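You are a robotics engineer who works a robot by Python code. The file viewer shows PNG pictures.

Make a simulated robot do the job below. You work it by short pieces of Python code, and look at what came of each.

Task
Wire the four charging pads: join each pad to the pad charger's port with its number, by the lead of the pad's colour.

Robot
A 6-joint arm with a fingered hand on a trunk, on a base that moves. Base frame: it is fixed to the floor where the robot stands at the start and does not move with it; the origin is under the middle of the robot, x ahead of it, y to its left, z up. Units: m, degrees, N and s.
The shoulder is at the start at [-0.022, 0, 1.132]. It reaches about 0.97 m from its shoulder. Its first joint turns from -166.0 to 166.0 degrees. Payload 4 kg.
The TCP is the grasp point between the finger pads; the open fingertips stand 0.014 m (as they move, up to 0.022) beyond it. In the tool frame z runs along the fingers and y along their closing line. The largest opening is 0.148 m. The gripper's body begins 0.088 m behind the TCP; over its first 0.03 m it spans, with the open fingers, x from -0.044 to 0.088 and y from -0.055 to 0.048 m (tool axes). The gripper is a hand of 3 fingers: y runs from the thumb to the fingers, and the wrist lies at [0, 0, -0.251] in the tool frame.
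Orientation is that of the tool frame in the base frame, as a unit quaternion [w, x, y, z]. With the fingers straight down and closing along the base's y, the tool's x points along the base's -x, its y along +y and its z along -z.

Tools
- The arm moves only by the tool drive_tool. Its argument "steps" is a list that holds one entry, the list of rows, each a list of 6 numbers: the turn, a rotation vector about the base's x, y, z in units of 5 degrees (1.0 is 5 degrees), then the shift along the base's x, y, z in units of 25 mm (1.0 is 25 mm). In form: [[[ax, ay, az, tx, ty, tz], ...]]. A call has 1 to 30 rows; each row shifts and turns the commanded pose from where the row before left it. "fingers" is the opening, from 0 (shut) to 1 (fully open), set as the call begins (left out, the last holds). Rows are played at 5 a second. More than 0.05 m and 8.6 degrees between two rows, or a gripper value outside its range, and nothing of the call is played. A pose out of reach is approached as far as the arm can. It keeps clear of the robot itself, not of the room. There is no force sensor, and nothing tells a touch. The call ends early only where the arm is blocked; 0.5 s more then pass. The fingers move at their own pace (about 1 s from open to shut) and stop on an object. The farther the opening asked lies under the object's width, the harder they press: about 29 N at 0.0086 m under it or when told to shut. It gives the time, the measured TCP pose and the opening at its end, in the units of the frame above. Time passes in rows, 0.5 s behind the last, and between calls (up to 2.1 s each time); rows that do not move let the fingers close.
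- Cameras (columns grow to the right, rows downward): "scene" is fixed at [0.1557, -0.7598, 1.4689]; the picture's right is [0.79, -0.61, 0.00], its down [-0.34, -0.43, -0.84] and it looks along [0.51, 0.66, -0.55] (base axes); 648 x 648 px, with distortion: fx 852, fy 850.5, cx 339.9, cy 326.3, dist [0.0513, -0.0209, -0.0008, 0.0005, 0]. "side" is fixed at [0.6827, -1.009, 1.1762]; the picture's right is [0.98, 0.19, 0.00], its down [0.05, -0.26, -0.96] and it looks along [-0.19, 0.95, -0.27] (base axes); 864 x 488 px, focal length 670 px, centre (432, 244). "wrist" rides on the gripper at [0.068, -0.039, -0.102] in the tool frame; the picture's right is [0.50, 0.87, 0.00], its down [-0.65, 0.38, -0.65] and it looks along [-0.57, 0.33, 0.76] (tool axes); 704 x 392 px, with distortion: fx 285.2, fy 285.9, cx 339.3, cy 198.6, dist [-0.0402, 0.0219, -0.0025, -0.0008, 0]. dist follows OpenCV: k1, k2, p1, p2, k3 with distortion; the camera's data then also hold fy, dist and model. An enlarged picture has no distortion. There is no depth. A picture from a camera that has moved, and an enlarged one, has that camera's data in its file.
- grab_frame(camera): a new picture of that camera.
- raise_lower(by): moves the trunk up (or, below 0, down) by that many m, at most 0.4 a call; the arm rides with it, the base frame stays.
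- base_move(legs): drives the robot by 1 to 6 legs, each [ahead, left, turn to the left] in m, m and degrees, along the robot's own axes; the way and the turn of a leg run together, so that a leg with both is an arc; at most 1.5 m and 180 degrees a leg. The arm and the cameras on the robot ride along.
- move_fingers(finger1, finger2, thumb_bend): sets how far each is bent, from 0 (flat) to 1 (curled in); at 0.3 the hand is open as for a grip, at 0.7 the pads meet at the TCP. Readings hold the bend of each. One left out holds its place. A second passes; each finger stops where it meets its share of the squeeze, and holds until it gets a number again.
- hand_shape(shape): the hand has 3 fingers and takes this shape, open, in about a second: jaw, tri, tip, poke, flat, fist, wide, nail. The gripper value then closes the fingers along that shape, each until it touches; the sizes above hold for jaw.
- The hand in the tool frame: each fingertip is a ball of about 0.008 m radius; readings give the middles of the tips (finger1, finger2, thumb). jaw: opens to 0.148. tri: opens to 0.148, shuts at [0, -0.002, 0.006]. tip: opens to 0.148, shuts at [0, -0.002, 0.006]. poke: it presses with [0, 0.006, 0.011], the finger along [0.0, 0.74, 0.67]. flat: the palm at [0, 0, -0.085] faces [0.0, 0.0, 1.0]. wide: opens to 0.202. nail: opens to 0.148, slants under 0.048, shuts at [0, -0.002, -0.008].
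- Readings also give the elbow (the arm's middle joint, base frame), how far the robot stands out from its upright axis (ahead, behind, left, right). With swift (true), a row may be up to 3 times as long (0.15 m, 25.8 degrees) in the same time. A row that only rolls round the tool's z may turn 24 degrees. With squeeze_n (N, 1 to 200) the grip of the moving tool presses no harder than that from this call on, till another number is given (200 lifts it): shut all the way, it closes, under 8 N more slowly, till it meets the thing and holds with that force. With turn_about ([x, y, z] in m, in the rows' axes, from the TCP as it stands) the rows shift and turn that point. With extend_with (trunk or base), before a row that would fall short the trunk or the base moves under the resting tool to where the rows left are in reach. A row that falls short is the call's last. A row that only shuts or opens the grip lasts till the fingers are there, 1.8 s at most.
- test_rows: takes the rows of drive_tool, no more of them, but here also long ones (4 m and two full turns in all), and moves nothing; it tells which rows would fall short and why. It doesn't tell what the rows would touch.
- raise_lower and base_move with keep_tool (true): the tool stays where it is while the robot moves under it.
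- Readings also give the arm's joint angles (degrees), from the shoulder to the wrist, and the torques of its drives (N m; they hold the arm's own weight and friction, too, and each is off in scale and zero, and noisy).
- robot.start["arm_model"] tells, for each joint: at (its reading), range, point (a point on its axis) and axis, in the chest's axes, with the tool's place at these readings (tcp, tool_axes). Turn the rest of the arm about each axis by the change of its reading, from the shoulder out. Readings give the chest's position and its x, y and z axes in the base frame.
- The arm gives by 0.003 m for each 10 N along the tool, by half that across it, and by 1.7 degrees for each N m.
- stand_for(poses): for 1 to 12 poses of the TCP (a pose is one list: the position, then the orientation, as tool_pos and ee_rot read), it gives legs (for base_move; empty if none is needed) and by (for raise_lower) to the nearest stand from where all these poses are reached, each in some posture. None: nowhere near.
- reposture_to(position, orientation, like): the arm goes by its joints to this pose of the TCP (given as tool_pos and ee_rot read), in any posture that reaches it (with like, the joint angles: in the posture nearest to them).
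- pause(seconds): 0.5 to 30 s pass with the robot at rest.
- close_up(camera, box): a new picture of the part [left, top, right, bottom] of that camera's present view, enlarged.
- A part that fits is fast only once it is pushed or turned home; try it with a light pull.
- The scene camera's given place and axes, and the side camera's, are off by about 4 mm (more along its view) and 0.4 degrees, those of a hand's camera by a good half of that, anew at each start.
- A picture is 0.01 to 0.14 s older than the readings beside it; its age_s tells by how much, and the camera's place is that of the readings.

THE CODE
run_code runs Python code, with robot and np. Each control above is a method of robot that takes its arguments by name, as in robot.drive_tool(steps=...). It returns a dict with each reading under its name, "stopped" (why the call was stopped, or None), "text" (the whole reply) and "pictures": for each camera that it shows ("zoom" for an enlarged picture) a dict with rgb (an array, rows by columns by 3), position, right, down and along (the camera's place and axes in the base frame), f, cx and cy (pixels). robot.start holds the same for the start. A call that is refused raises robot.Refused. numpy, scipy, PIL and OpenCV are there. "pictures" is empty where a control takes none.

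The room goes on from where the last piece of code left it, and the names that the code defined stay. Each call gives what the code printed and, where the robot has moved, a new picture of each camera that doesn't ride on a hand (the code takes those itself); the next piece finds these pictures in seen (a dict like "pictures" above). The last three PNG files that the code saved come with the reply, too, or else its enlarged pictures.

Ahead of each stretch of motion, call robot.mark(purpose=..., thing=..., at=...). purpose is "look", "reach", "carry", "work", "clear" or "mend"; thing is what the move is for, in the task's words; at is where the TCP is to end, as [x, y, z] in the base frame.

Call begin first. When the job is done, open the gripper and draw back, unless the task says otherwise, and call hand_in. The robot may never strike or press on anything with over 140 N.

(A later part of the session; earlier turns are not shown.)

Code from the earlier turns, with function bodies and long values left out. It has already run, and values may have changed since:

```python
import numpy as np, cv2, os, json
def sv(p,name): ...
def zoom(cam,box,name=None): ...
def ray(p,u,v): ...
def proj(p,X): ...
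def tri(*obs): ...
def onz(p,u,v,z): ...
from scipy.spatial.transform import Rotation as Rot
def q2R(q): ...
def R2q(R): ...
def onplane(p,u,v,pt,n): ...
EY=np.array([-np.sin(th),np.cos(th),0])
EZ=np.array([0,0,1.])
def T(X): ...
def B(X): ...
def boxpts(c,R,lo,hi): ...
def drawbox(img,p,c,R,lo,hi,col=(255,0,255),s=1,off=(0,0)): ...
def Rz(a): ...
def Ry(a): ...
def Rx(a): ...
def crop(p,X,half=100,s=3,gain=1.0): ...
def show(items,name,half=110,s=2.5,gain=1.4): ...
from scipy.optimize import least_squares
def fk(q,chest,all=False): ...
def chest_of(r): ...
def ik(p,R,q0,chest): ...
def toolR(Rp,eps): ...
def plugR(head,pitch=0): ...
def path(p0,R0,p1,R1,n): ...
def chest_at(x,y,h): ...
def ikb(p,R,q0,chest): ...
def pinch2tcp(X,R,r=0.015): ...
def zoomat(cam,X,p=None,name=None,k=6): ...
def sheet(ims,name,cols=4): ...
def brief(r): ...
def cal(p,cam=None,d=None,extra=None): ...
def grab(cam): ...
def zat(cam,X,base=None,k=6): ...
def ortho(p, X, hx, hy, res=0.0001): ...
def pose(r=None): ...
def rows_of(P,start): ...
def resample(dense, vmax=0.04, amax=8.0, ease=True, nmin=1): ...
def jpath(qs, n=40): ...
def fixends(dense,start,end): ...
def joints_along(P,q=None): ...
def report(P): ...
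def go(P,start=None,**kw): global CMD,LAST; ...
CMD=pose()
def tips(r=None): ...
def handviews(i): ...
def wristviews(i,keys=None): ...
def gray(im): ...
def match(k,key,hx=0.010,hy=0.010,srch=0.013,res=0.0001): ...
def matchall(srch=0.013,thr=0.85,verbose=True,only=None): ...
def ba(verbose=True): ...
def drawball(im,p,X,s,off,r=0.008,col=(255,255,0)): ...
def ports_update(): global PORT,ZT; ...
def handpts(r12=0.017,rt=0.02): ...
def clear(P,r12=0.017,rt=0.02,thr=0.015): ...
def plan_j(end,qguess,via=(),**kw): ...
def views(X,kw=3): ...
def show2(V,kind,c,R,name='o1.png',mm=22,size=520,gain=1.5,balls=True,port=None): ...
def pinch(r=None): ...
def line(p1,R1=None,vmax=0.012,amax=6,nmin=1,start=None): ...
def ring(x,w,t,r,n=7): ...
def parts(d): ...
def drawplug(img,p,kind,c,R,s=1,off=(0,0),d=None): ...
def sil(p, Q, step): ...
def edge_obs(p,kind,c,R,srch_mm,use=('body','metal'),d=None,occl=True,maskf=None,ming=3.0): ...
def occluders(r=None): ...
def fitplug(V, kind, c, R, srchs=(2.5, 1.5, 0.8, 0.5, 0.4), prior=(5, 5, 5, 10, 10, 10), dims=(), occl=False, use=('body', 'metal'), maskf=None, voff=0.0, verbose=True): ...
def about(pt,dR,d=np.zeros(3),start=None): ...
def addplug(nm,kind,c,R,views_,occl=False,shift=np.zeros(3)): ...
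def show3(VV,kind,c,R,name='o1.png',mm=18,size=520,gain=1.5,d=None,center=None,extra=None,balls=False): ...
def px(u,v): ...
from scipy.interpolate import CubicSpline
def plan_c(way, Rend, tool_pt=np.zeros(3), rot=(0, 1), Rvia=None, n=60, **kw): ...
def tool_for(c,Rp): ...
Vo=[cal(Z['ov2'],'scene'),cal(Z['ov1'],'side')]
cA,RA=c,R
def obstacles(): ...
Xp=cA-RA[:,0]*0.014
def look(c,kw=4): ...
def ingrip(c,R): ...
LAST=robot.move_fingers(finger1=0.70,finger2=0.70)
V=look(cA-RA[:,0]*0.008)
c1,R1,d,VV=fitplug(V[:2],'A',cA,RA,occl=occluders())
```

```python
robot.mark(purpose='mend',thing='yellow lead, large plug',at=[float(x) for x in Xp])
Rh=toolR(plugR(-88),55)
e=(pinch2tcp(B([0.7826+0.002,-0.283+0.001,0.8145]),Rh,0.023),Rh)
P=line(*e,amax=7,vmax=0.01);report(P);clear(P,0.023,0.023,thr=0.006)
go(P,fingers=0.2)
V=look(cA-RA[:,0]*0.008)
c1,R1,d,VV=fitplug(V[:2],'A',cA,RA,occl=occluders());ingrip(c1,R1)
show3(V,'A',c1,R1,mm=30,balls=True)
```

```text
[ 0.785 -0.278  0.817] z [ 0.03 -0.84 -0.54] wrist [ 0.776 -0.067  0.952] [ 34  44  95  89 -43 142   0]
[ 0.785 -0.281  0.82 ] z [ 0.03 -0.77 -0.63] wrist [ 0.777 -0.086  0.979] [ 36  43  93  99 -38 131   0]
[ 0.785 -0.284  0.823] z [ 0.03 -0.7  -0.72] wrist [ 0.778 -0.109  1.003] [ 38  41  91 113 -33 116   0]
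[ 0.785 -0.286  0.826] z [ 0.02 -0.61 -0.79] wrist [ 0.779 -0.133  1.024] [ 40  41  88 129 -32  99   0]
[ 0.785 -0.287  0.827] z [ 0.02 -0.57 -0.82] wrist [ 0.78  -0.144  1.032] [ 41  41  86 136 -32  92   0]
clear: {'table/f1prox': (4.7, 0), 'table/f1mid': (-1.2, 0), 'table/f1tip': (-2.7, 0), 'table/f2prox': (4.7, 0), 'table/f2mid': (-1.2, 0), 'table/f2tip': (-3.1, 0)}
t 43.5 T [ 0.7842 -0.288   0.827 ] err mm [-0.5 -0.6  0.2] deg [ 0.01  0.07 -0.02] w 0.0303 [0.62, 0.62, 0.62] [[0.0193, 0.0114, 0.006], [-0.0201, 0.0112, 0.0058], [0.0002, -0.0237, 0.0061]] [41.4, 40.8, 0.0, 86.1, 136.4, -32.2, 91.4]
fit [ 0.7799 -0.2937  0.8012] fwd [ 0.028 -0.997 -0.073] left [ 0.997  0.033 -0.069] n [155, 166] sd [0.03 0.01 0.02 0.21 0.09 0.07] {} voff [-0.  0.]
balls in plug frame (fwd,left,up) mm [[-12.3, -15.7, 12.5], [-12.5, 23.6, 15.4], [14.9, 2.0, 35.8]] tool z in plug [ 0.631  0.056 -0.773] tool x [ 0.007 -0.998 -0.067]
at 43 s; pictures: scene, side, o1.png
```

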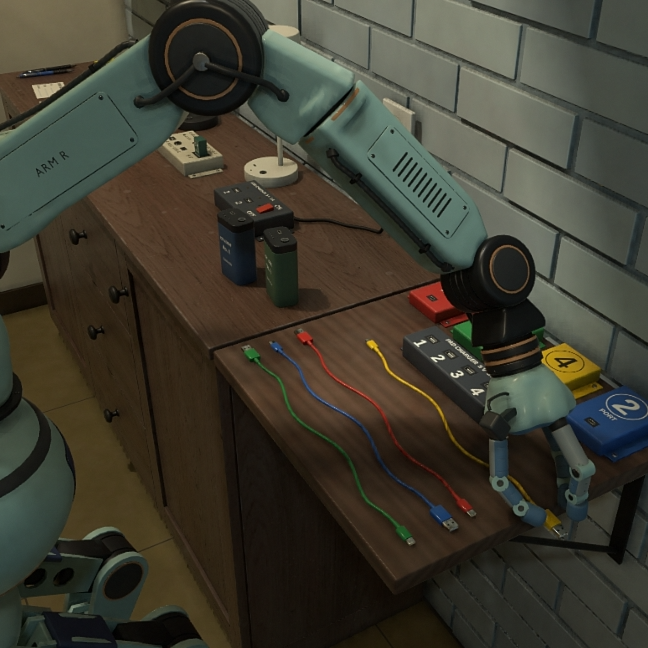

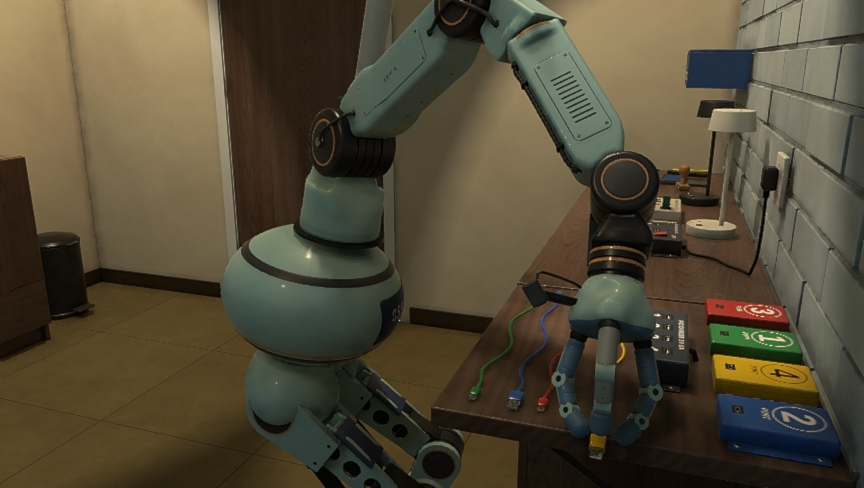

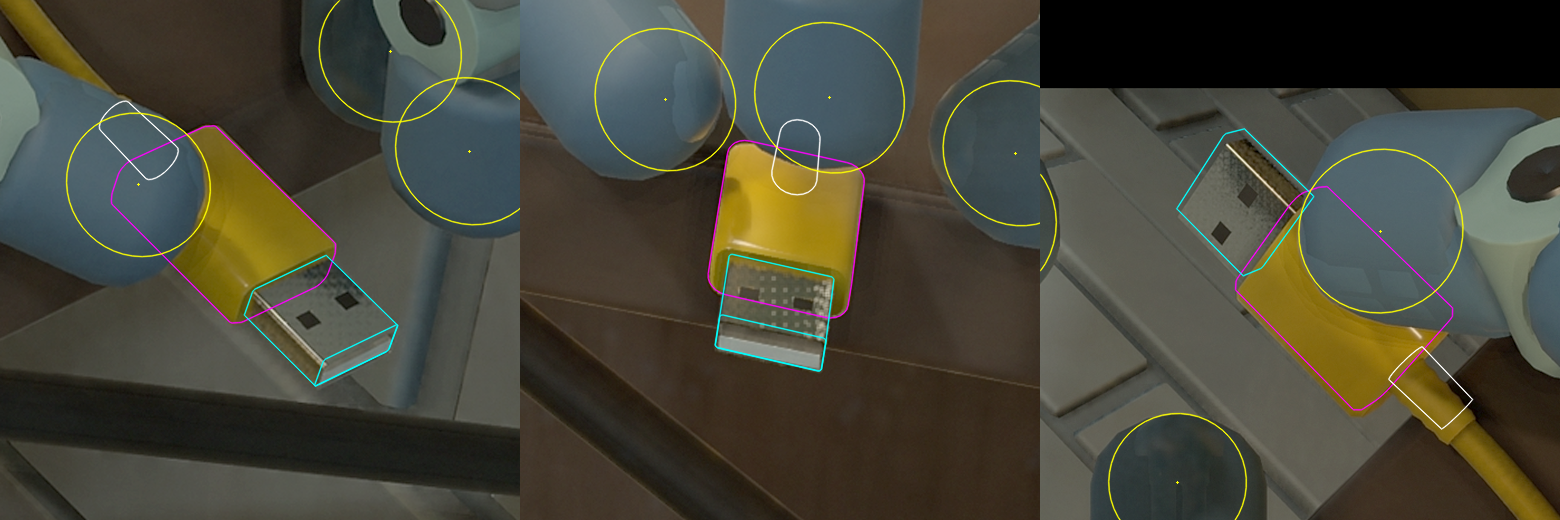

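```python
cA,RA=c1,R1
d=(cA+RA@np.array([-0.011,0.0005,-0.002]))-pinch();print(T(d))
P=line(CMD[0]+d,vmax=0.006);clear(P,0.023,0.023,thr=0.006)
go(P,squeeze_n=12)
print(LAST['joint torques']);ingrip(cA,RA)
LAST=robot.move_fingers(finger1=0.69,finger2=0.69);print(LAST['t'],LAST['bend'],LAST['fingertips'],LAST['joint torques'],T(LAST['tool_pos']))
V=look(cA-RA[:,0]*0.008)
c1,R1,d,VV=fitplug(V[:2],'A',cA,RA,occl=occluders());ingrip(c1,R1)
show3(V,'A',c1,R1,mm=30,balls=True)
```

```text
[-0.0045 -0.0004 -0.0157]
clear: {'table/f1mid': (0.1, 2), 'table/f1tip': (-0.5, 2), 'table/f2mid': (-0.2, 2), 'table/f2tip': (-1.6, 2)}
t 44.5 T [ 0.7783 -0.2895  0.813 ] err mm [-2.  -1.7  1.9] deg [ 0.04 -0.22 -0.17] w 0.0304 [0.62, 0.62, 0.62] [[0.0193, 0.0114, 0.006], [-0.0201, 0.0112, 0.0058], [0.0002, -0.0237, 0.0061]] [41.6, 41.8, 0.0, 87.0, 134.2, -30.7, 94.0]
[2.42, -19.93, -0.88, -4.78, 0.09, -0.22, -0.18]
balls in plug frame (fwd,left,up) mm [[-10.0, -20.6, -1.9], [-10.1, 18.6, 1.3], [17.2, -3.1, 21.5]] tool z in plug [ 0.631  0.059 -0.773] tool x [ 0.004 -0.997 -0.073]
45.7 [0.66, 0.63, 0.62] [[0.0115, 0.0069, 0.0085], [-0.0174, 0.0091, 0.0075], [0.0002, -0.0237, 0.0061]] [2.36, -20.92, -0.47, -5.6, -0.14, -0.14, -0.07] [ 0.7783 -0.2894  0.8126]
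fit [ 0.7805 -0.2951  0.8009] fwd [ 0.073 -0.993 -0.09 ] left [ 0.993  0.082 -0.091] n [106, 105] sd [0.03 0.02 0.03 0.27 0.12 0.1 ] {} voff [ 0. -0.]
balls in plug frame (fwd,left,up) mm [[-7.1, -13.2, -1.1], [-8.3, 15.7, 1.0], [15.2, -4.8, 21.4]] tool z in plug [ 0.644  0.046 -0.764] tool x [-0.039 -0.995 -0.093]
at 46 s; pictures: scene, side, o1.png
```

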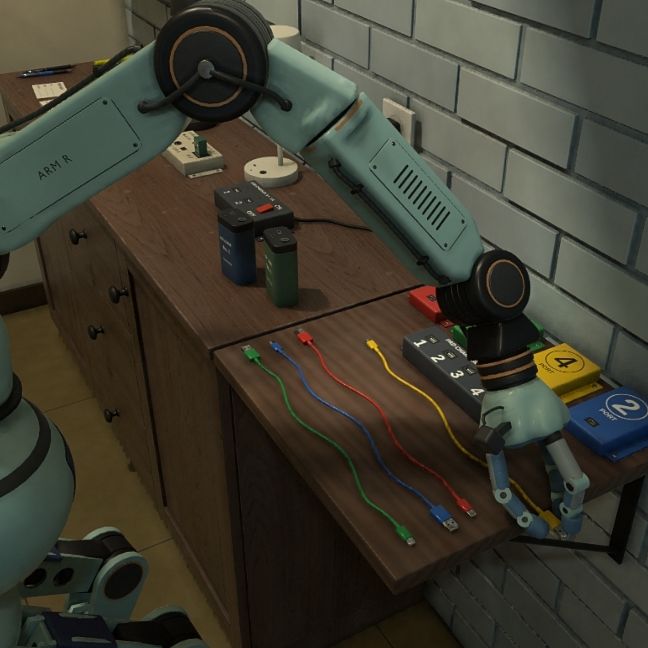

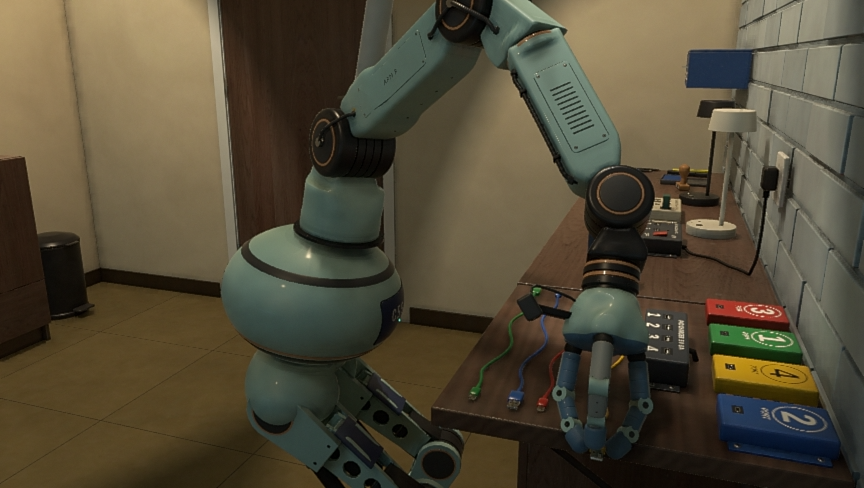

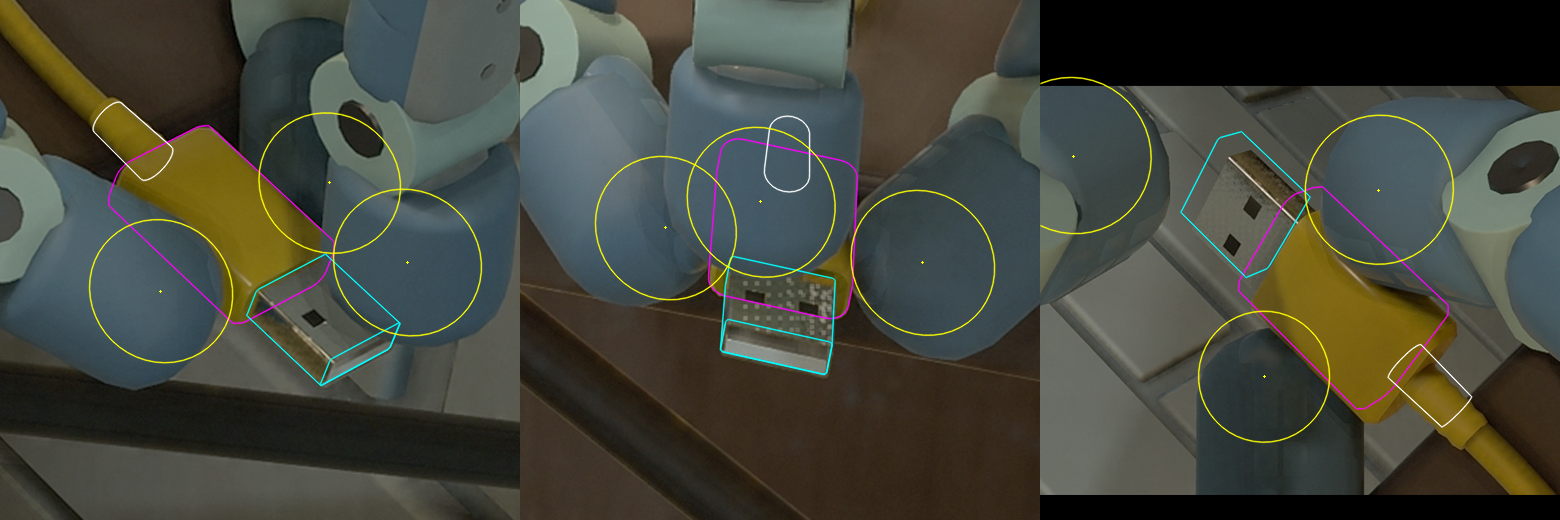

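```python
p0=CMD[0].copy()
P=plan_c([p0+B([0,-0.018,-0.001]),p0+B([0,-0.034,-0.010])],CMD[1],vmax=0.008)
clear(P,0.017,0.023,thr=0.006)
go(P)
go([CMD],fingers=0.22)
X=pinch()
V=look(X-EZ*0.008,kw=3);show3(V,None,X,RA,mm=40,center=X-EZ*0.008,balls=True)
```

```text
clear: {'table/f1mid': (4.1, 0), 'table/f1tip': (4.1, 0), 'table/f2mid': (3.3, 0), 'table/f2tip': (3.3, 0)}
t 47.3 T [ 0.7802 -0.3226  0.8026] err mm [-0.1 -0.8  1.5] deg [ 0.01  0.07 -0.02] w 0.0126 [0.69, 0.62, 0.62] [[0.0081, 0.0046, 0.006], [-0.0197, 0.01, 0.0095], [0.0002, -0.0237, 0.0061]] [44.1, 45.6, 0.0, 81.7, 136.9, -30.4, 89.0]
t 48.5 T [ 0.78   -0.3225  0.8025] err mm [-0.2 -0.7  1.4] deg [ 0.01  0.07 -0.02] w 0.033 [0.61, 0.61, 0.61] [[0.0217, 0.0107, 0.0056], [-0.0222, 0.0123, 0.0068], [0.0003, -0.0242, 0.0062]] [44.1, 45.6, 0.0, 81.8, 136.7, -30.3, 89.1]
at 49 s; pictures: scene, side, o1.png
```

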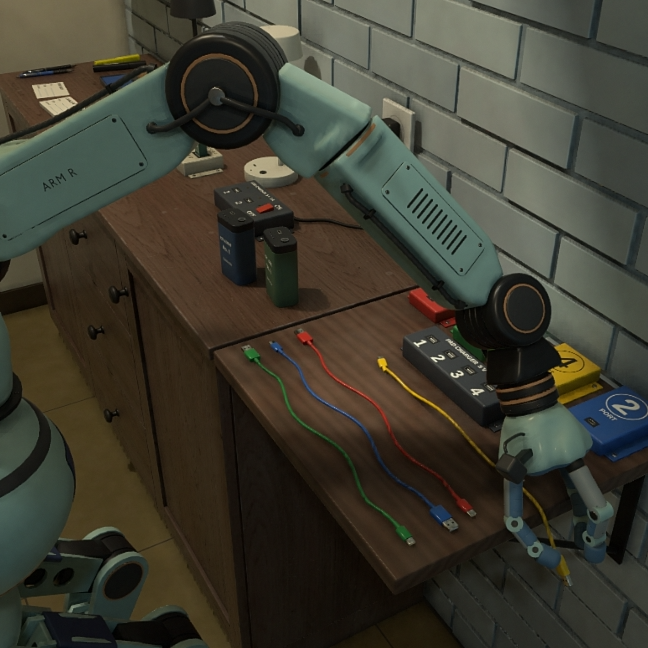

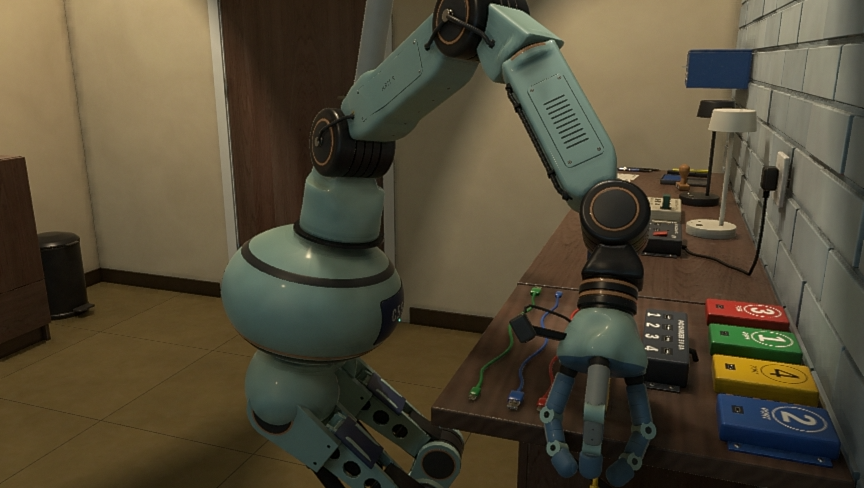

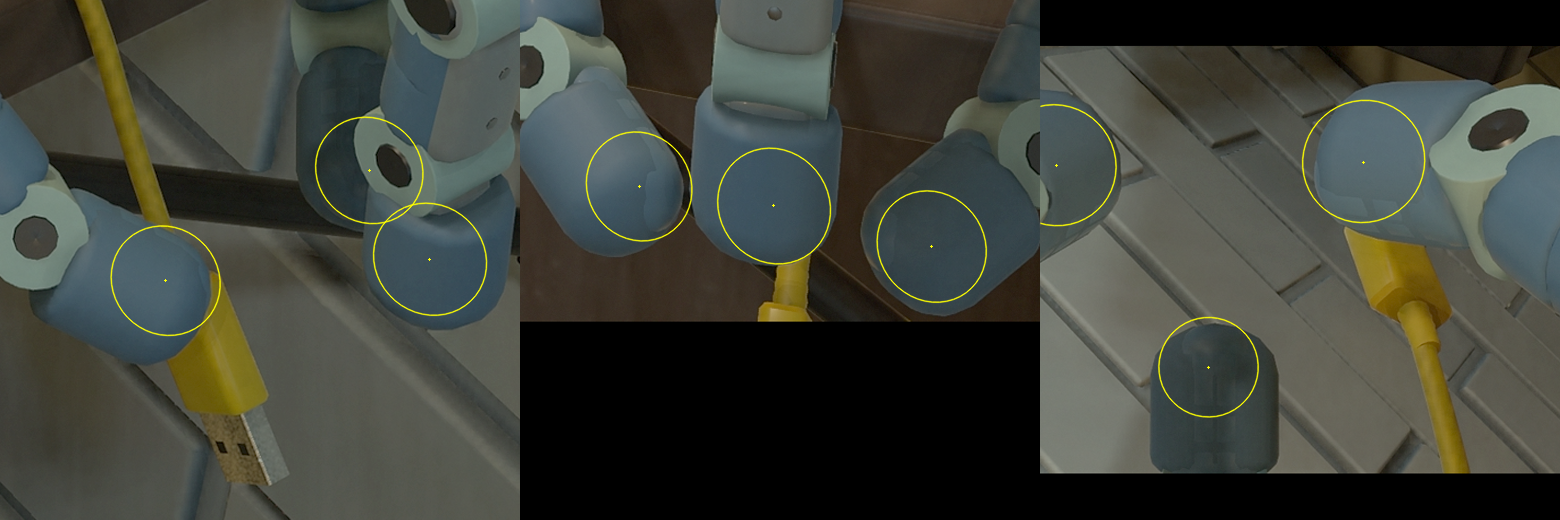

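```python
Xr,e=tri(px(182,270),px(1410,300));print('rear',T(Xr),e)
V=look(Xr-EZ*0.01,kw=4);show3([V[0],V[2]],None,Xr,RA,mm=28,center=Xr-EZ*0.01,size=760,gain=1.9)
zoom('scene',[350,330,648,628],'o2')
```

```text
rear [ 0.7813 -0.301   0.7645] [0.0003897829424914339, 0.0003897829424916144]
at 49 s; pictures: o1.png, zo2.png
```

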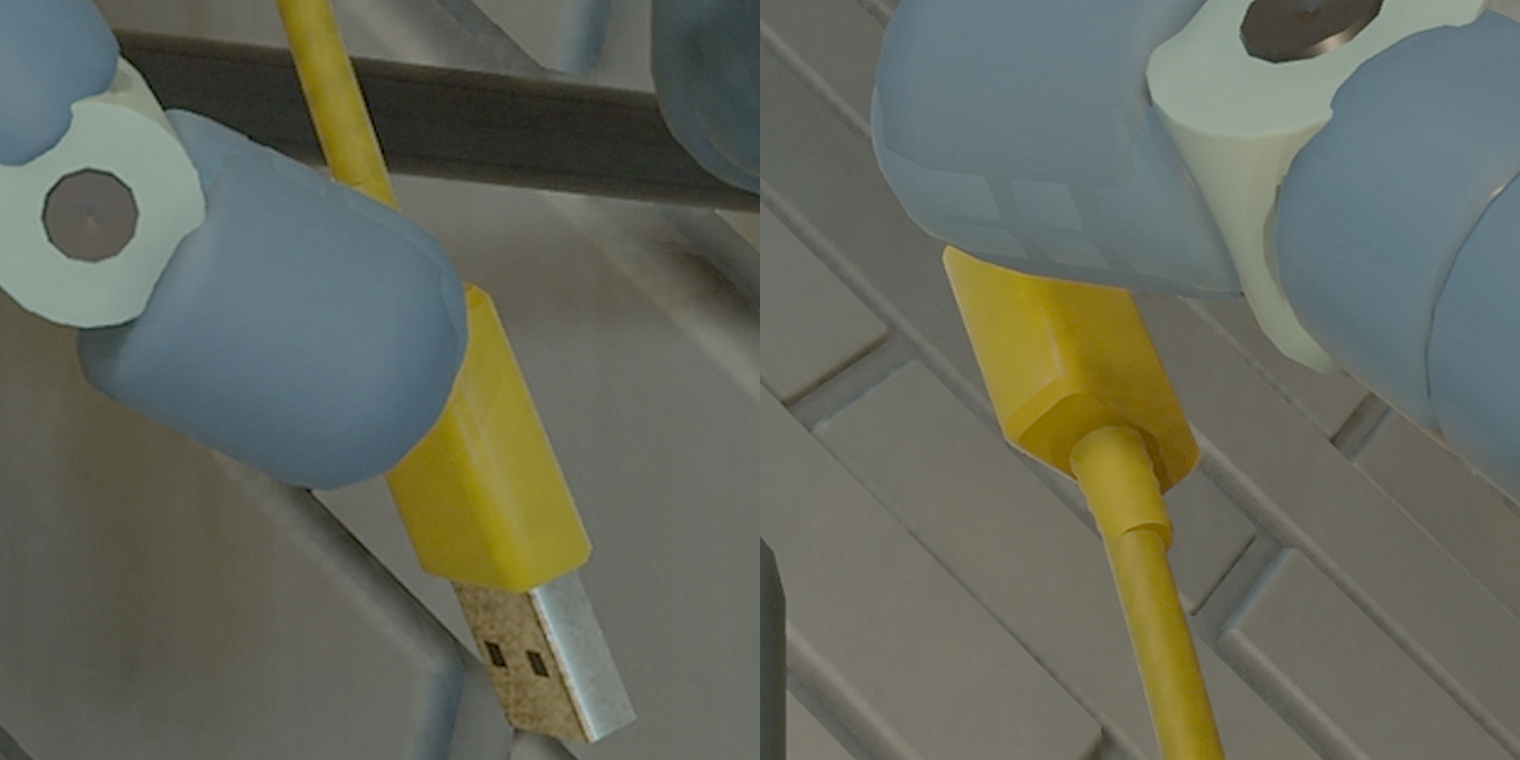

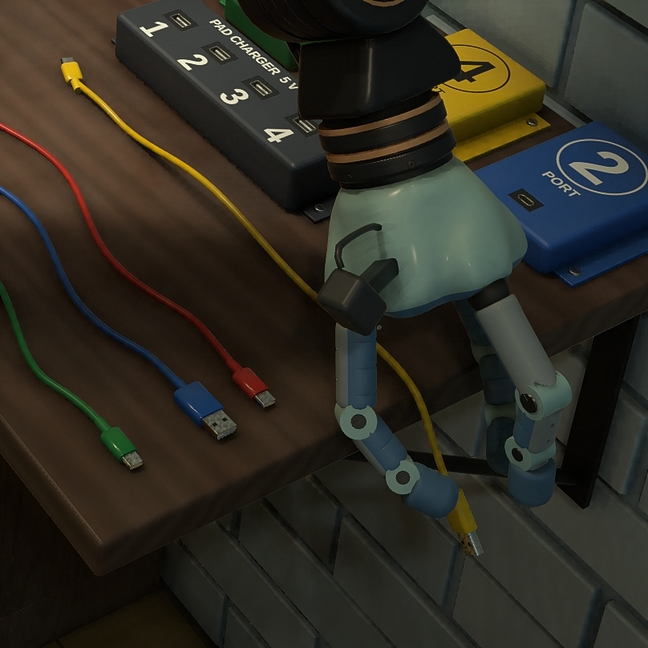

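```python
def pnp(obs,c,R,prior=(5,5,5,30,30,30)):
    # obs: (model point, (picture,u,v))
    def res(x):
        cc=c+R@x[:3]/1000;RR=R@Rot.from_rotvec(x[3:],degrees=True).as_matrix();r=[]
        for m,(p,u,v) in obs:
            X=cc+RR@np.array(m);r+=list((proj(p,X)[0]-[u,v])/p['f']*((X-p['position'])@p['along'])/0.0003)
        return np.r_[r,x/np.array(prior)/[4,4,4,1,1,1]]
    s=least_squares(res,np.zeros(6));x=s.x
    cc=c+R@x[:3]/1000;RR=R@Rot.from_rotvec(x[3:],degrees=True).as_matrix()
    print('pnp',T(cc),'fwd',T(RR[:,0]),'top',T(RR[:,2]),'res mm',np.round(s.fun[:-6]*0.3,1));return cc,RR
Rg=plugR(-90,60)@Rx(-90)   # top towards +ex ; left points down/back
print(T(Rg[:,1]),T(Rg[:,2]))
ml,mw,mt=0.0116,0.0059,0.00225
ob=[((ml,mw,-mt),px(511,728)),((ml,-mw,-mt),px(594,742)),((ml,-mw,mt),px(636,718)),((0,-mw,-mt),px(533,592)),((-0.029,0,0),px(360,187)),((-0.029,0,0),px(1138,540)),((-0.021,0,0),px(1108,455))]
c1,R1=pnp(ob,Xr+Rg[:,0]*0.021,Rg)
c1,R1,d,VV=fitplug([V[0],V[2]],'A',c1,R1,occl=occluders(),srchs=(1.2,0.8,0.5));ingrip(c1,R1)
show3(VV,'A',c1,R1,mm=28,size=700,gain=1.9)
print('shelf underside',T(onplane(Vo[1],500,372,B([0,-0.2683,0]),EY)))
```

```text
[ 0.     0.866 -0.5  ] [1. 0. 0.]
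pnp [ 0.7847 -0.3136  0.7446] fwd [-0.0056 -0.7048 -0.7094] top [ 0.992  -0.0933  0.0849] res mm [-0.1  0.1 -0.3 -0.1  0.4 -0.1 -0.2 -0.4  0.5  0.3  0.2 -0.2  0.1 -0. ]
fit [ 0.784  -0.3138  0.7455] fwd [-0.005 -0.69  -0.724] left [ 0.142  0.716 -0.683] n [145, 61] sd [0.1  0.26 0.13 0.23 0.23 0.54] {} voff [-0.  0.]
balls in plug frame (fwd,left,up) mm [[-30.7, -38.1, -20.8], [-31.0, -29.0, 22.2], [-25.5, -68.4, 6.2]] tool z in plug [0.988 0.152 0.002] tool x [ 0.028 -0.167 -0.986]
shelf underside [ 0.8252 -0.2683  0.7813]
at 49 s; pictures: o1.png
```

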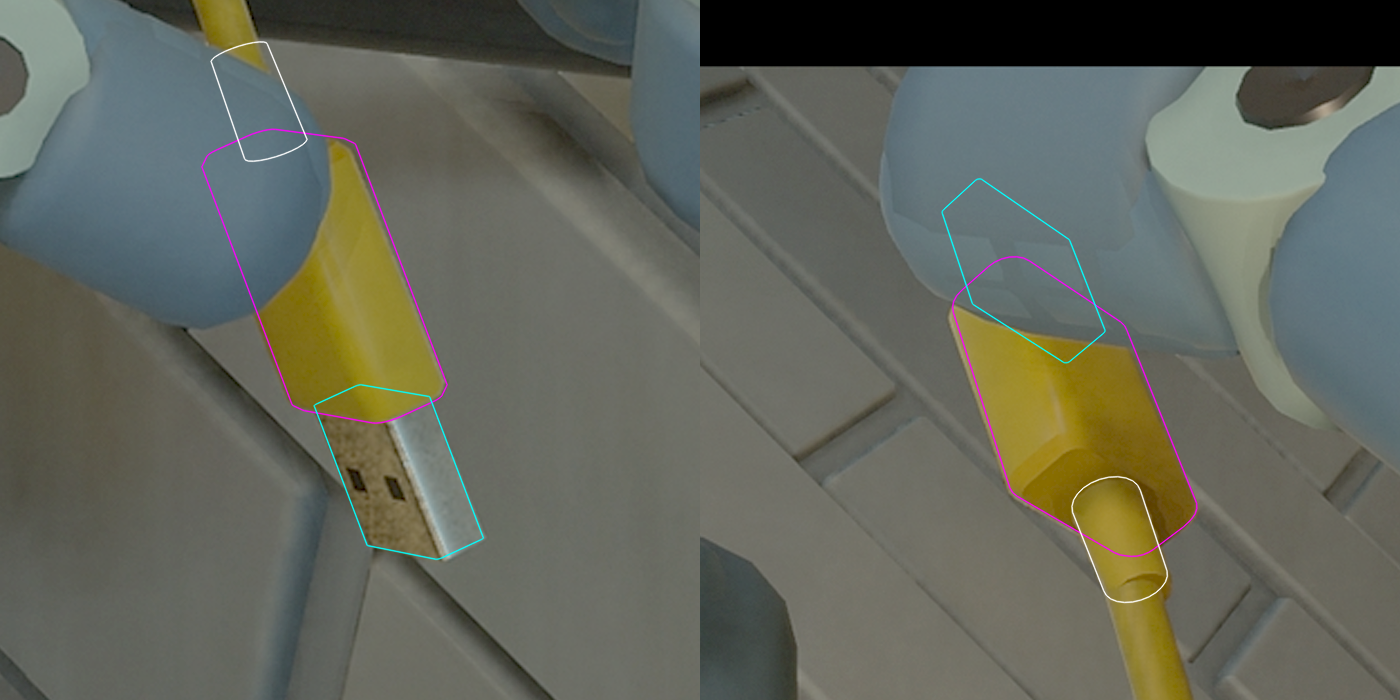

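```python
cA,RA=c1,R1
def plan_w(way,Rend,qguess,tool_pt=np.zeros(3),j5mid=None,n=60,shape=None,**kw):
    # wrist joints run straight in joint space, the first three keep tool_pt on the path
    ch=chest_of(LAST);q0=np.array(LAST['joint angles'],float)
    end=(way[-1]-Rend@tool_pt,Rend);qe,e=ikb(*end,qguess,ch);assert e<1e-3,e
    p0,R0_=CMD;W=np.array([p0+R0_@tool_pt]+list(way));d=np.r_[0,np.cumsum(np.linalg.norm(np.diff(W,axis=0),axis=1)**0.5)];cs=CubicSpline(d/d[-1],W,bc_type='natural')
    dense=[];q=q0.copy()
    for s in np.linspace(0,1,n):
        a=shape(s) if shape else np.array([s,s,s]);q[4:]=q0[4:]+(qe[4:]-q0[4:])*a
        def res(x):
            q[[0,1,3]]=x;p,R=fk(q,ch);return p+R@tool_pt-cs(s)
        q[[0,1,3]]=least_squares(res,q[[0,1,3]],method='lm',x_scale=10.).x;dense.append(fk(q,ch))
    print('qe',np.round(qe))
    return resample(fixends(dense,CMD,end),**kw)
Rv=toolR(np.stack([RA[:,0],RA[:,2],-RA[:,1]],1),43)
Rg=Rv@Rz(-120);print('tool z',T(Rg[:,2]),'f1 dir',T(Rg@[0.866,0.5,0]))
TIP=np.array([0,0,0.0065])
Xg=cA-RA[:,0]*0.0105+B([0,-0.0015,0])
clear([(Xg-Rg@TIP,Rg)],0.021,0.021,thr=0.01)
X0=CMD[0]+CMD[1]@TIP
P=plan_w([X0+B([0,-0.004,0.03]),Xg+B([0,-0.012,0.075]),Xg+B([0,-0.002,0.035])],Rg,[45,45,0,80,-5,45,110],TIP,shape=lambda s:np.array([np.clip(s/0.85,0,1),np.clip(s/0.85,0,1),np.clip(s/0.85,0,1)]),vmax=0.02)
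report(P);clear(P,0.022,0.022,thr=0.02)
print(robot.test_rows(steps=[rows_of(P,CMD)[:30]])['text'])
```

```text
tool z [ 0.093  -0.0159 -0.9955] f1 dir [-0.1069 -0.9942  0.0059]
clear: {'table/f2prox': (-1.0, 0), 'table/f2mid': (-1.0, 0), 'table/thprox': (8.5, 0), 'table/thmid': (8.5, 0)}
qe [ 54.  55.   0.  58.  14.  57. 104.]
[ 0.78  -0.322  0.803] z [ 0.04 -0.58 -0.81] wrist [ 0.769 -0.176  1.006] [ 44  45  83 134 -28  90   0]
[ 0.779 -0.324  0.808] z [ 0.11 -0.6  -0.79] wrist [ 0.751 -0.173  1.007] [ 45  43  88 126 -23  91   0]
[ 0.778 -0.325  0.814] z [ 0.18 -0.6  -0.78] wrist [ 0.732 -0.175  1.009] [ 46  42  91 118 -17  92   0]
[ 0.778 -0.326  0.819] z [ 0.26 -0.58 -0.77] wrist [ 0.714 -0.181  1.013] [ 48  40  94 109 -11  93   0]
[ 0.777 -0.327  0.824] z [ 0.33 -0.55 -0.77] wrist [ 0.696 -0.19   1.017] [ 50  39  96 100  -5  94   0]
[ 0.777 -0.327  0.828] z [ 0.39 -0.5  -0.78] wrist [ 0.68  -0.203  1.023] [52 39 96 94  1 93  0]
[ 0.778 -0.327  0.831] z [ 0.44 -0.44 -0.79] wrist [ 0.668 -0.217  1.029] [54 38 96 84  7 95  0]
[ 0.778 -0.325  0.833] z [ 0.47 -0.37 -0.8 ] wrist [ 0.66  -0.233  1.034] [56 39 95 76 13 96  0]
[ 0.779 -0.323  0.834] z [ 0.49 -0.3  -0.82] wrist [ 0.656 -0.248  1.04 ] [58 39 92 67 19 97  0]
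[ 0.78  -0.321  0.834] z [ 0.49 -0.23 -0.84] wrist [ 0.657 -0.263  1.046] [59 40 89 60 25 98  0]
[ 0.781 -0.319  0.833] z [ 0.47 -0.16 -0.87] wrist [ 0.663 -0.277  1.051] [59 42 86 52 30 99  0]
[ 0.782 -0.317  0.831] z [ 0.43 -0.11 -0.89] wrist [ 0.673 -0.289  1.056] [ 59  43  81  45  35 100   0]
[ 0.783 -0.316  0.828] z [ 0.38 -0.07 -0.92] wrist [ 0.687 -0.299  1.06 ] [ 59  45  77  38  40 101   0]
[ 0.783 -0.314  0.824] z [ 0.31 -0.04 -0.95] wrist [ 0.704 -0.305  1.062] [ 58  47  72  31  45 102   0]
[ 0.784 -0.313  0.82 ] z [ 0.24 -0.02 -0.97] wrist [ 0.724 -0.308  1.064] [ 57  49  67  24  50 102   0]
[ 0.784 -0.312  0.815] z [ 0.15 -0.02 -0.99] wrist [ 0.747 -0.306  1.063] [ 55  52  62  17  55 103   0]
[ 0.784 -0.311  0.802] z [ 0.1  -0.02 -0.99] wrist [ 0.759 -0.305  1.052] [ 54  54  59  14  57 104   0]
[ 0.783 -0.31   0.795] z [ 0.09 -0.02 -1.  ] wrist [ 0.76  -0.306  1.044] [ 54  55  58  14  57 104   0]
clear: {'table/f1prox': (13.5, 0), 'table/f1mid': (13.5, 0), 'table/f2prox': (9.1, 0), 'table/f2mid': (9.1, 0), 'table/f2tip': (14.8, 17)}
every row is in reach
fingertips at the last pose, as now bent (base frame): [[0.723, -0.444, 0.79], [0.712, -0.403, 0.788], [0.752, -0.414, 0.791]]
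at 49 s; pictures: scene, side
```

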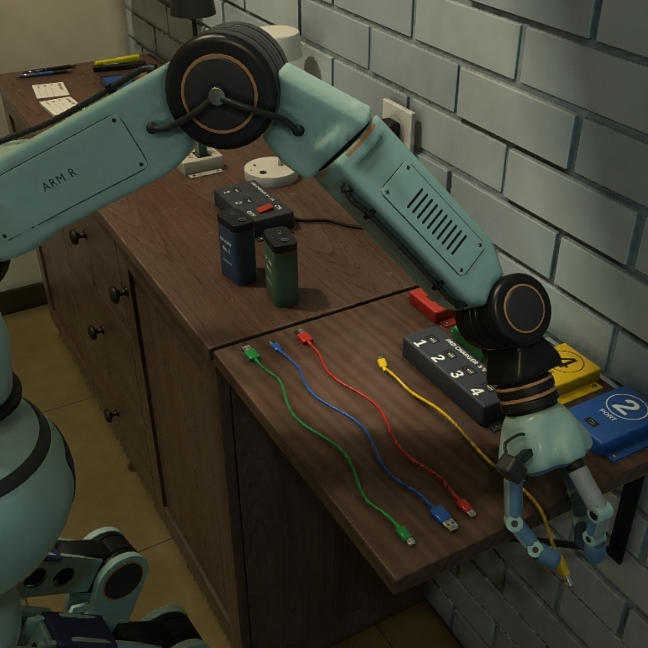

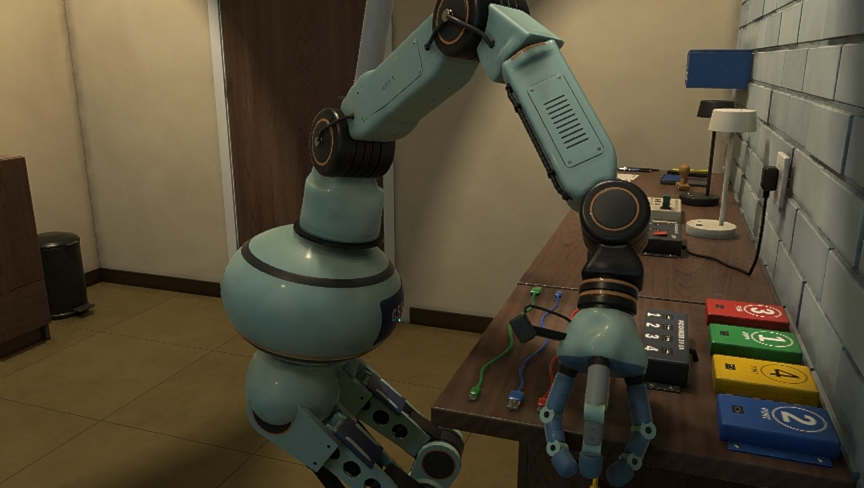

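```python
Rg=Rz(3)@Rg;Xg=cA-RA[:,0]*0.0105+B([0,-0.002,0])
clear([(Xg-Rg@TIP,Rg)],0.021,0.021,thr=0.01)
P=plan_w([X0+B([0,-0.004,0.028]),Xg+B([0,-0.010,0.068]),Xg+B([0,-0.002,0.022])],Rg,[45,45,0,80,-5,45,110],TIP,shape=lambda s:np.clip(s/0.8,0,1)*np.ones(3),vmax=0.02)
clear(P,0.022,0.022,thr=0.012)
robot.mark(purpose='reach',thing='yellow lead, large plug',at=[float(x) for x in Xg-Rg@TIP])
go(P,fingers=0.18)
V=look(cA-RA[:,0]*0.008)
c1,R1,d,VV=fitplug([V[0],V[2]],'A',cA,RA,occl=occluders(),srchs=(2,1.2,0.8,0.5));ingrip(c1,R1)
show3(VV,'A',c1,R1,mm=32,size=700,gain=1.9,balls=True)
```

```text
clear: {'table/f2prox': (1.9, 0), 'table/f2mid': (1.9, 0), 'table/thprox': (6.8, 0), 'table/thmid': (6.8, 0)}
qe [ 54.  56.   0.  58.  14.  56. 100.]
clear: {'table/f2prox': (9.1, 0), 'table/f2mid': (8.5, 17)}
t 53.3 T [ 0.7818 -0.3116  0.7822] err mm [-1.6 -1.1  0.6] deg [ 0.04  0.01 -0.14] w 0.0266 [0.63, 0.63, 0.63] [[0.0185, 0.01, 0.0061], [-0.0179, 0.0099, 0.0065], [0.0001, -0.0216, 0.0063]] [54.3, 56.0, 0.0, 57.9, 14.5, 56.3, 100.2]
fit [ 0.7829 -0.3139  0.7479] fwd [ 0.041 -0.676 -0.736] left [ 0.14   0.733 -0.665] n [157, 164] sd [0.03 0.02 0.01 0.15 0.07 0.13] {} voff [-0.  0.]
balls in plug frame (fwd,left,up) mm [[-8.2, -32.9, 3.9], [-29.2, -9.8, -14.9], [-29.1, -8.5, 21.4]] tool z in plug [ 0.744  0.668 -0.031] tool x [ 0.584 -0.626  0.517]
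at 53 s; pictures: scene, side, o1.png
```

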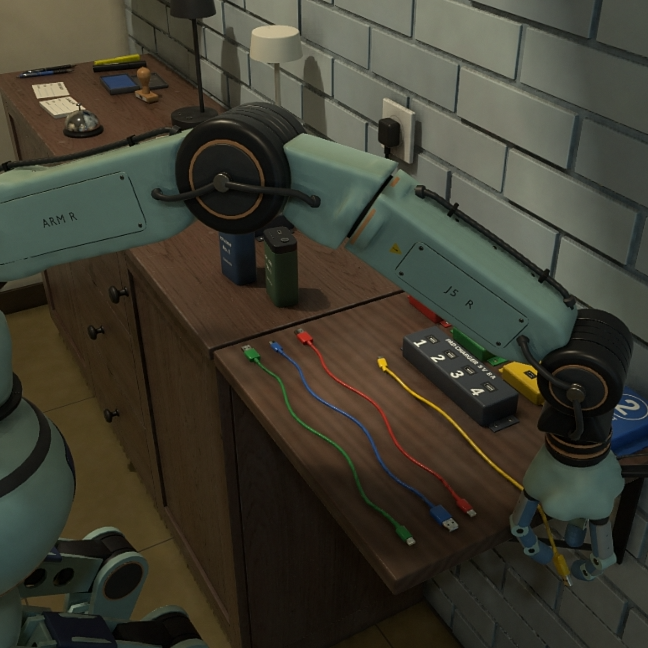

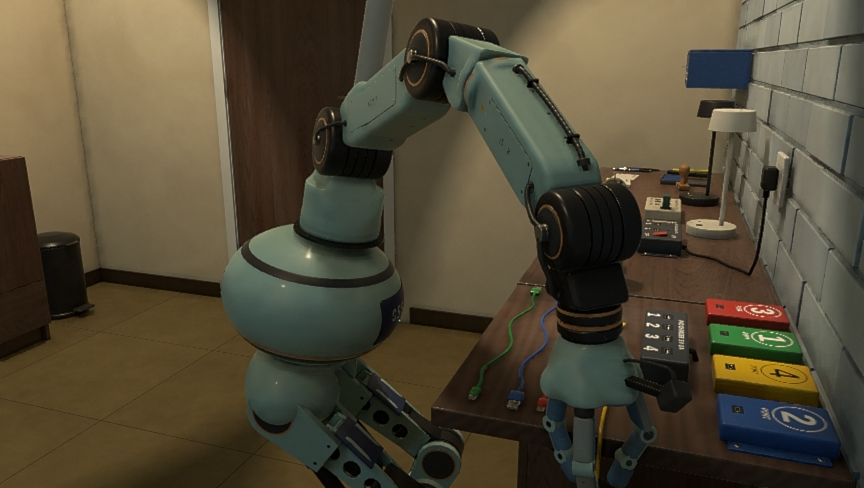

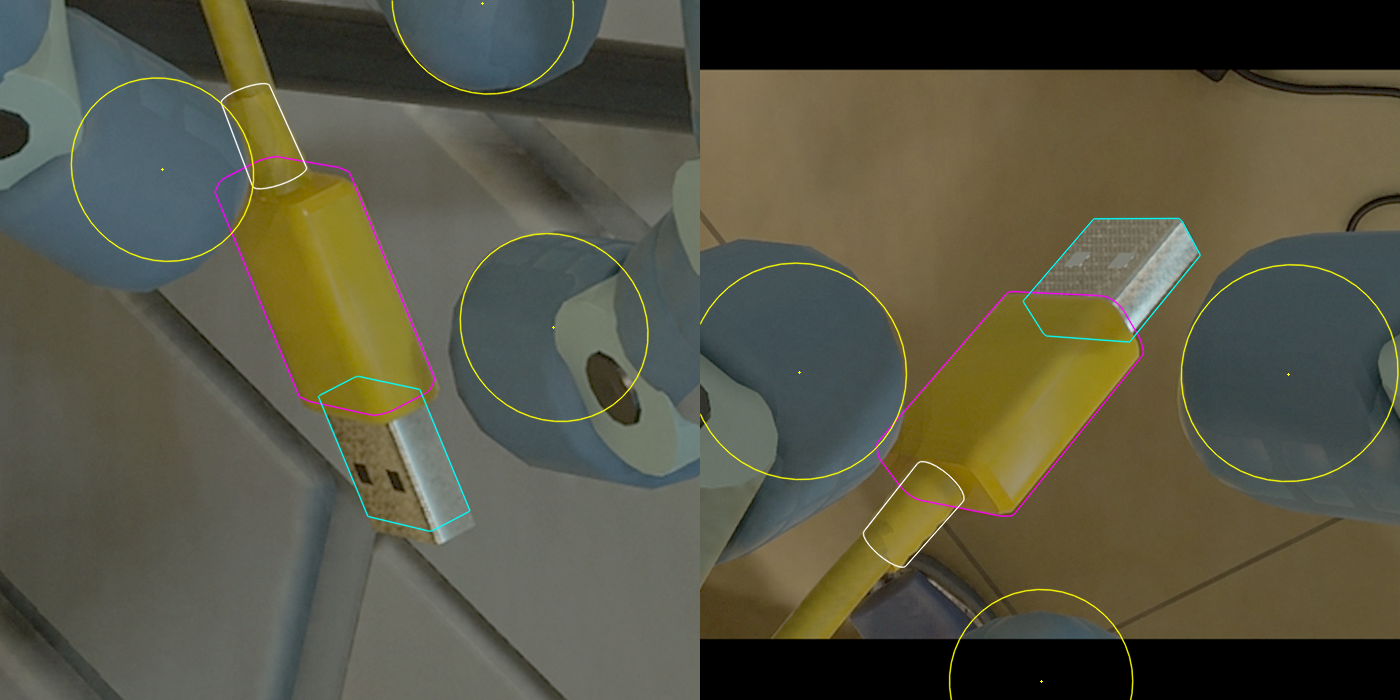

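```python
cm=(c1+cA)/2
d=cm+R1@np.array([-0.0106,-0.0039,0])-tips().mean(0);print(T(d))
P=line(CMD[0]+d,vmax=0.006);clear(P,0.021,0.021,thr=0.008)
go(P,squeeze_n=16);ingrip(cm,R1)
go([CMD]*3,fingers=0.0)
V=look(cA-RA[:,0]*0.008)
show3([V[0],V[2]],'A',cm,R1,mm=32,size=700,gain=1.9,balls=True)
```

```text
[-0.0006  0.0021 -0.0189]
clear: {'table/f2mid': (1.8, 4), 'table/f2prox': (1.8, 4), 'table/thprox': (7.1, 4), 'table/thmid': (7.1, 4)}
t 54.5 T [ 0.7812 -0.3086  0.7624] err mm [-1.7 -0.2 -0.3] deg [-0.01 -0.1  -0.21] w 0.0266 [0.63, 0.63, 0.63] [[0.0185, 0.01, 0.0061], [-0.0179, 0.0099, 0.0065], [0.0001, -0.0216, 0.0063]] [53.9, 57.2, 0.0, 58.7, 14.8, 54.3, 100.0]
balls in plug frame (fwd,left,up) mm [[3.4, -18.5, 0.1], [-17.6, 4.7, -18.6], [-17.5, 5.9, 17.7]] tool z in plug [ 0.744  0.667 -0.029] tool x [ 0.583 -0.628  0.516]
t 56.2 T [ 0.7812 -0.3087  0.7628] err mm [-1.7 -0.3  0.1] deg [ 0.1  -0.15 -0.2 ] w 0.0066 [0.71, 0.69, 0.68] [[0.0053, 0.005, 0.0034], [-0.0091, 0.0059, 0.0052], [0.0001, -0.0101, 0.0045]] [53.9, 57.2, 0.0, 58.7, 14.8, 54.2, 100.0]
at 56 s; pictures: scene, side, o1.png
```

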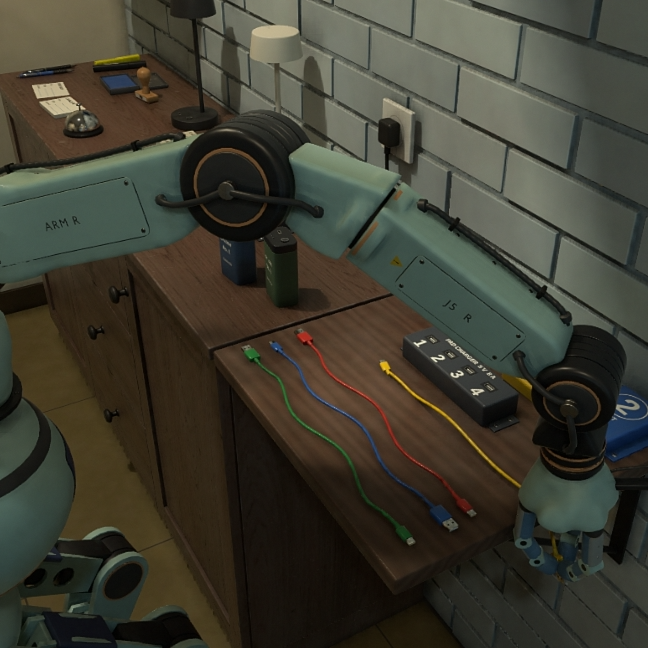

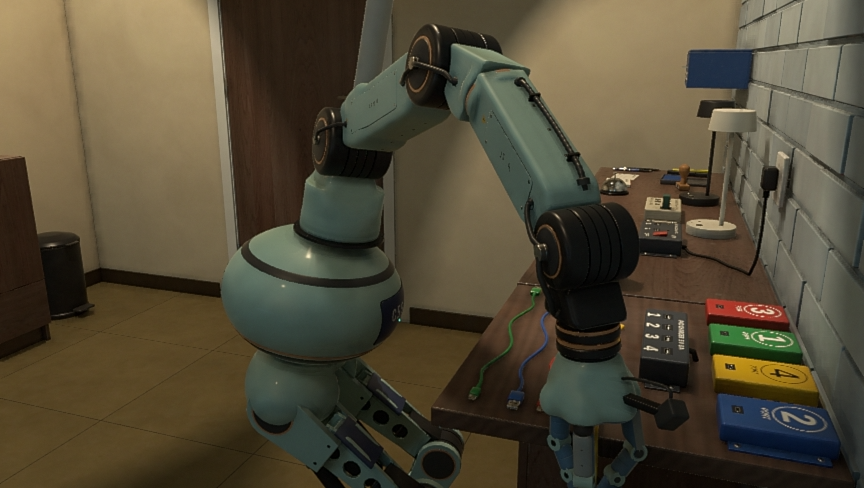

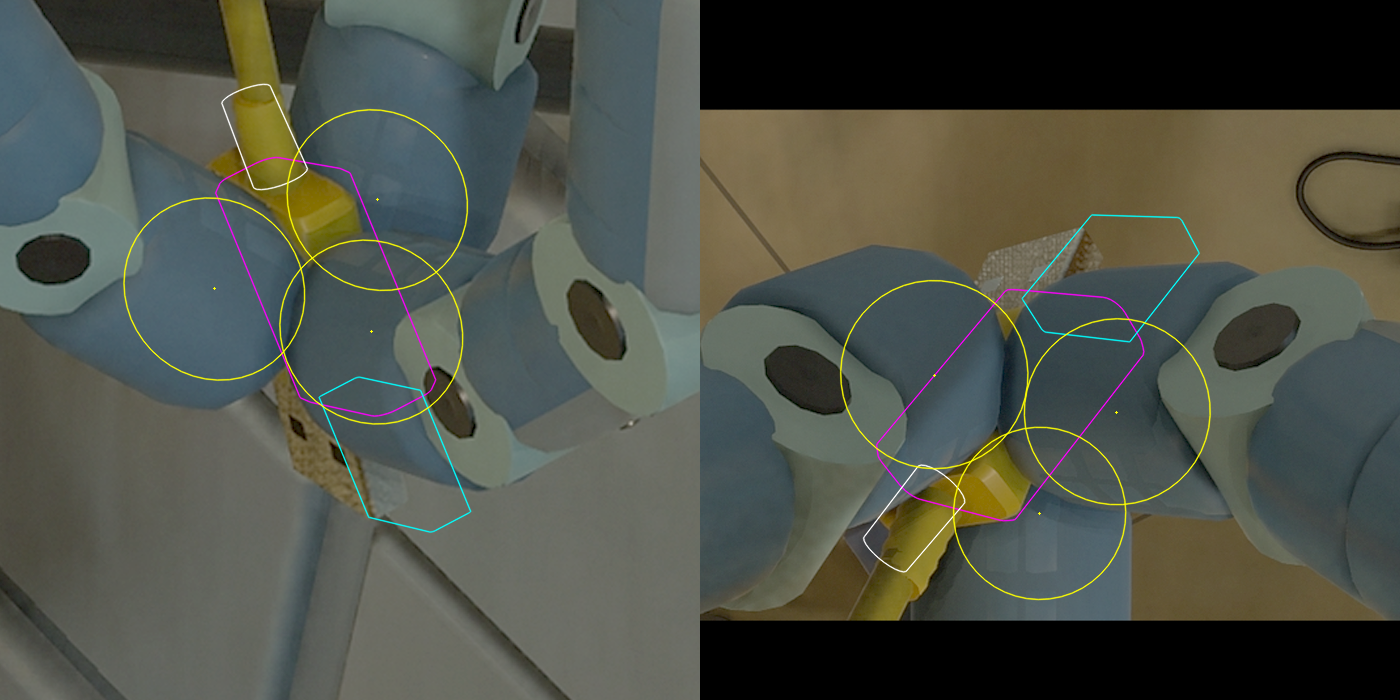

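```python
Vg=[V[0],V[2]]
ob=[((ml,mw,-mt),px(293,470)),((ml,-mw,-mt),px(372,517)),((ml,-mw,mt),px(408,503)),((-0.029,0,0),px(254,98)),((-0.029,0,0),px(905,585)),((-0.021,0,0),px(272,175)),((-0.021,0,0),px(945,505)),((ml,mw,mt),px(982,256)),((ml,-mw,mt),px(1083,229))]
c1,R1=pnp(ob,cm,R1@Rz(20))
c1,R1,d,VV=fitplug(Vg,'A',c1,R1,occl=occluders(),srchs=(1.0,0.7,0.5),prior=(2,2,2,3,3,3));ingrip(c1,R1)
show3(VV,'A',c1,R1,mm=28,size=700,gain=1.9,balls=True)
```

```text
pnp [ 0.7836 -0.3075  0.7437] fwd [ 0.105  -0.3908 -0.9145] top [ 0.9927 -0.0143  0.1201] res mm [-0.7 -0.9 -0.4 -0.5 -0.2 -1.3 -0.4  0.1  0.6 -1.  -0.3 -0.1 -0.1 -0.3  1.3 -0.6  0.7 -0.7]
fit [ 0.7835 -0.3064  0.743 ] fwd [ 0.104 -0.393 -0.914] left [ 0.07   0.919 -0.387] n [60, 64] sd [0.03 0.04 0.02 0.4  0.12 0.18] {} voff [-0.  0.]
balls in plug frame (fwd,left,up) mm [[-11.6, -15.2, -1.8], [-14.8, -3.2, -9.4], [-14.8, -3.8, 9.0]] tool z in plug [ 0.923  0.383 -0.026] tool x [ 0.35 -0.81  0.47]
at 56 s; pictures: o1.png
```

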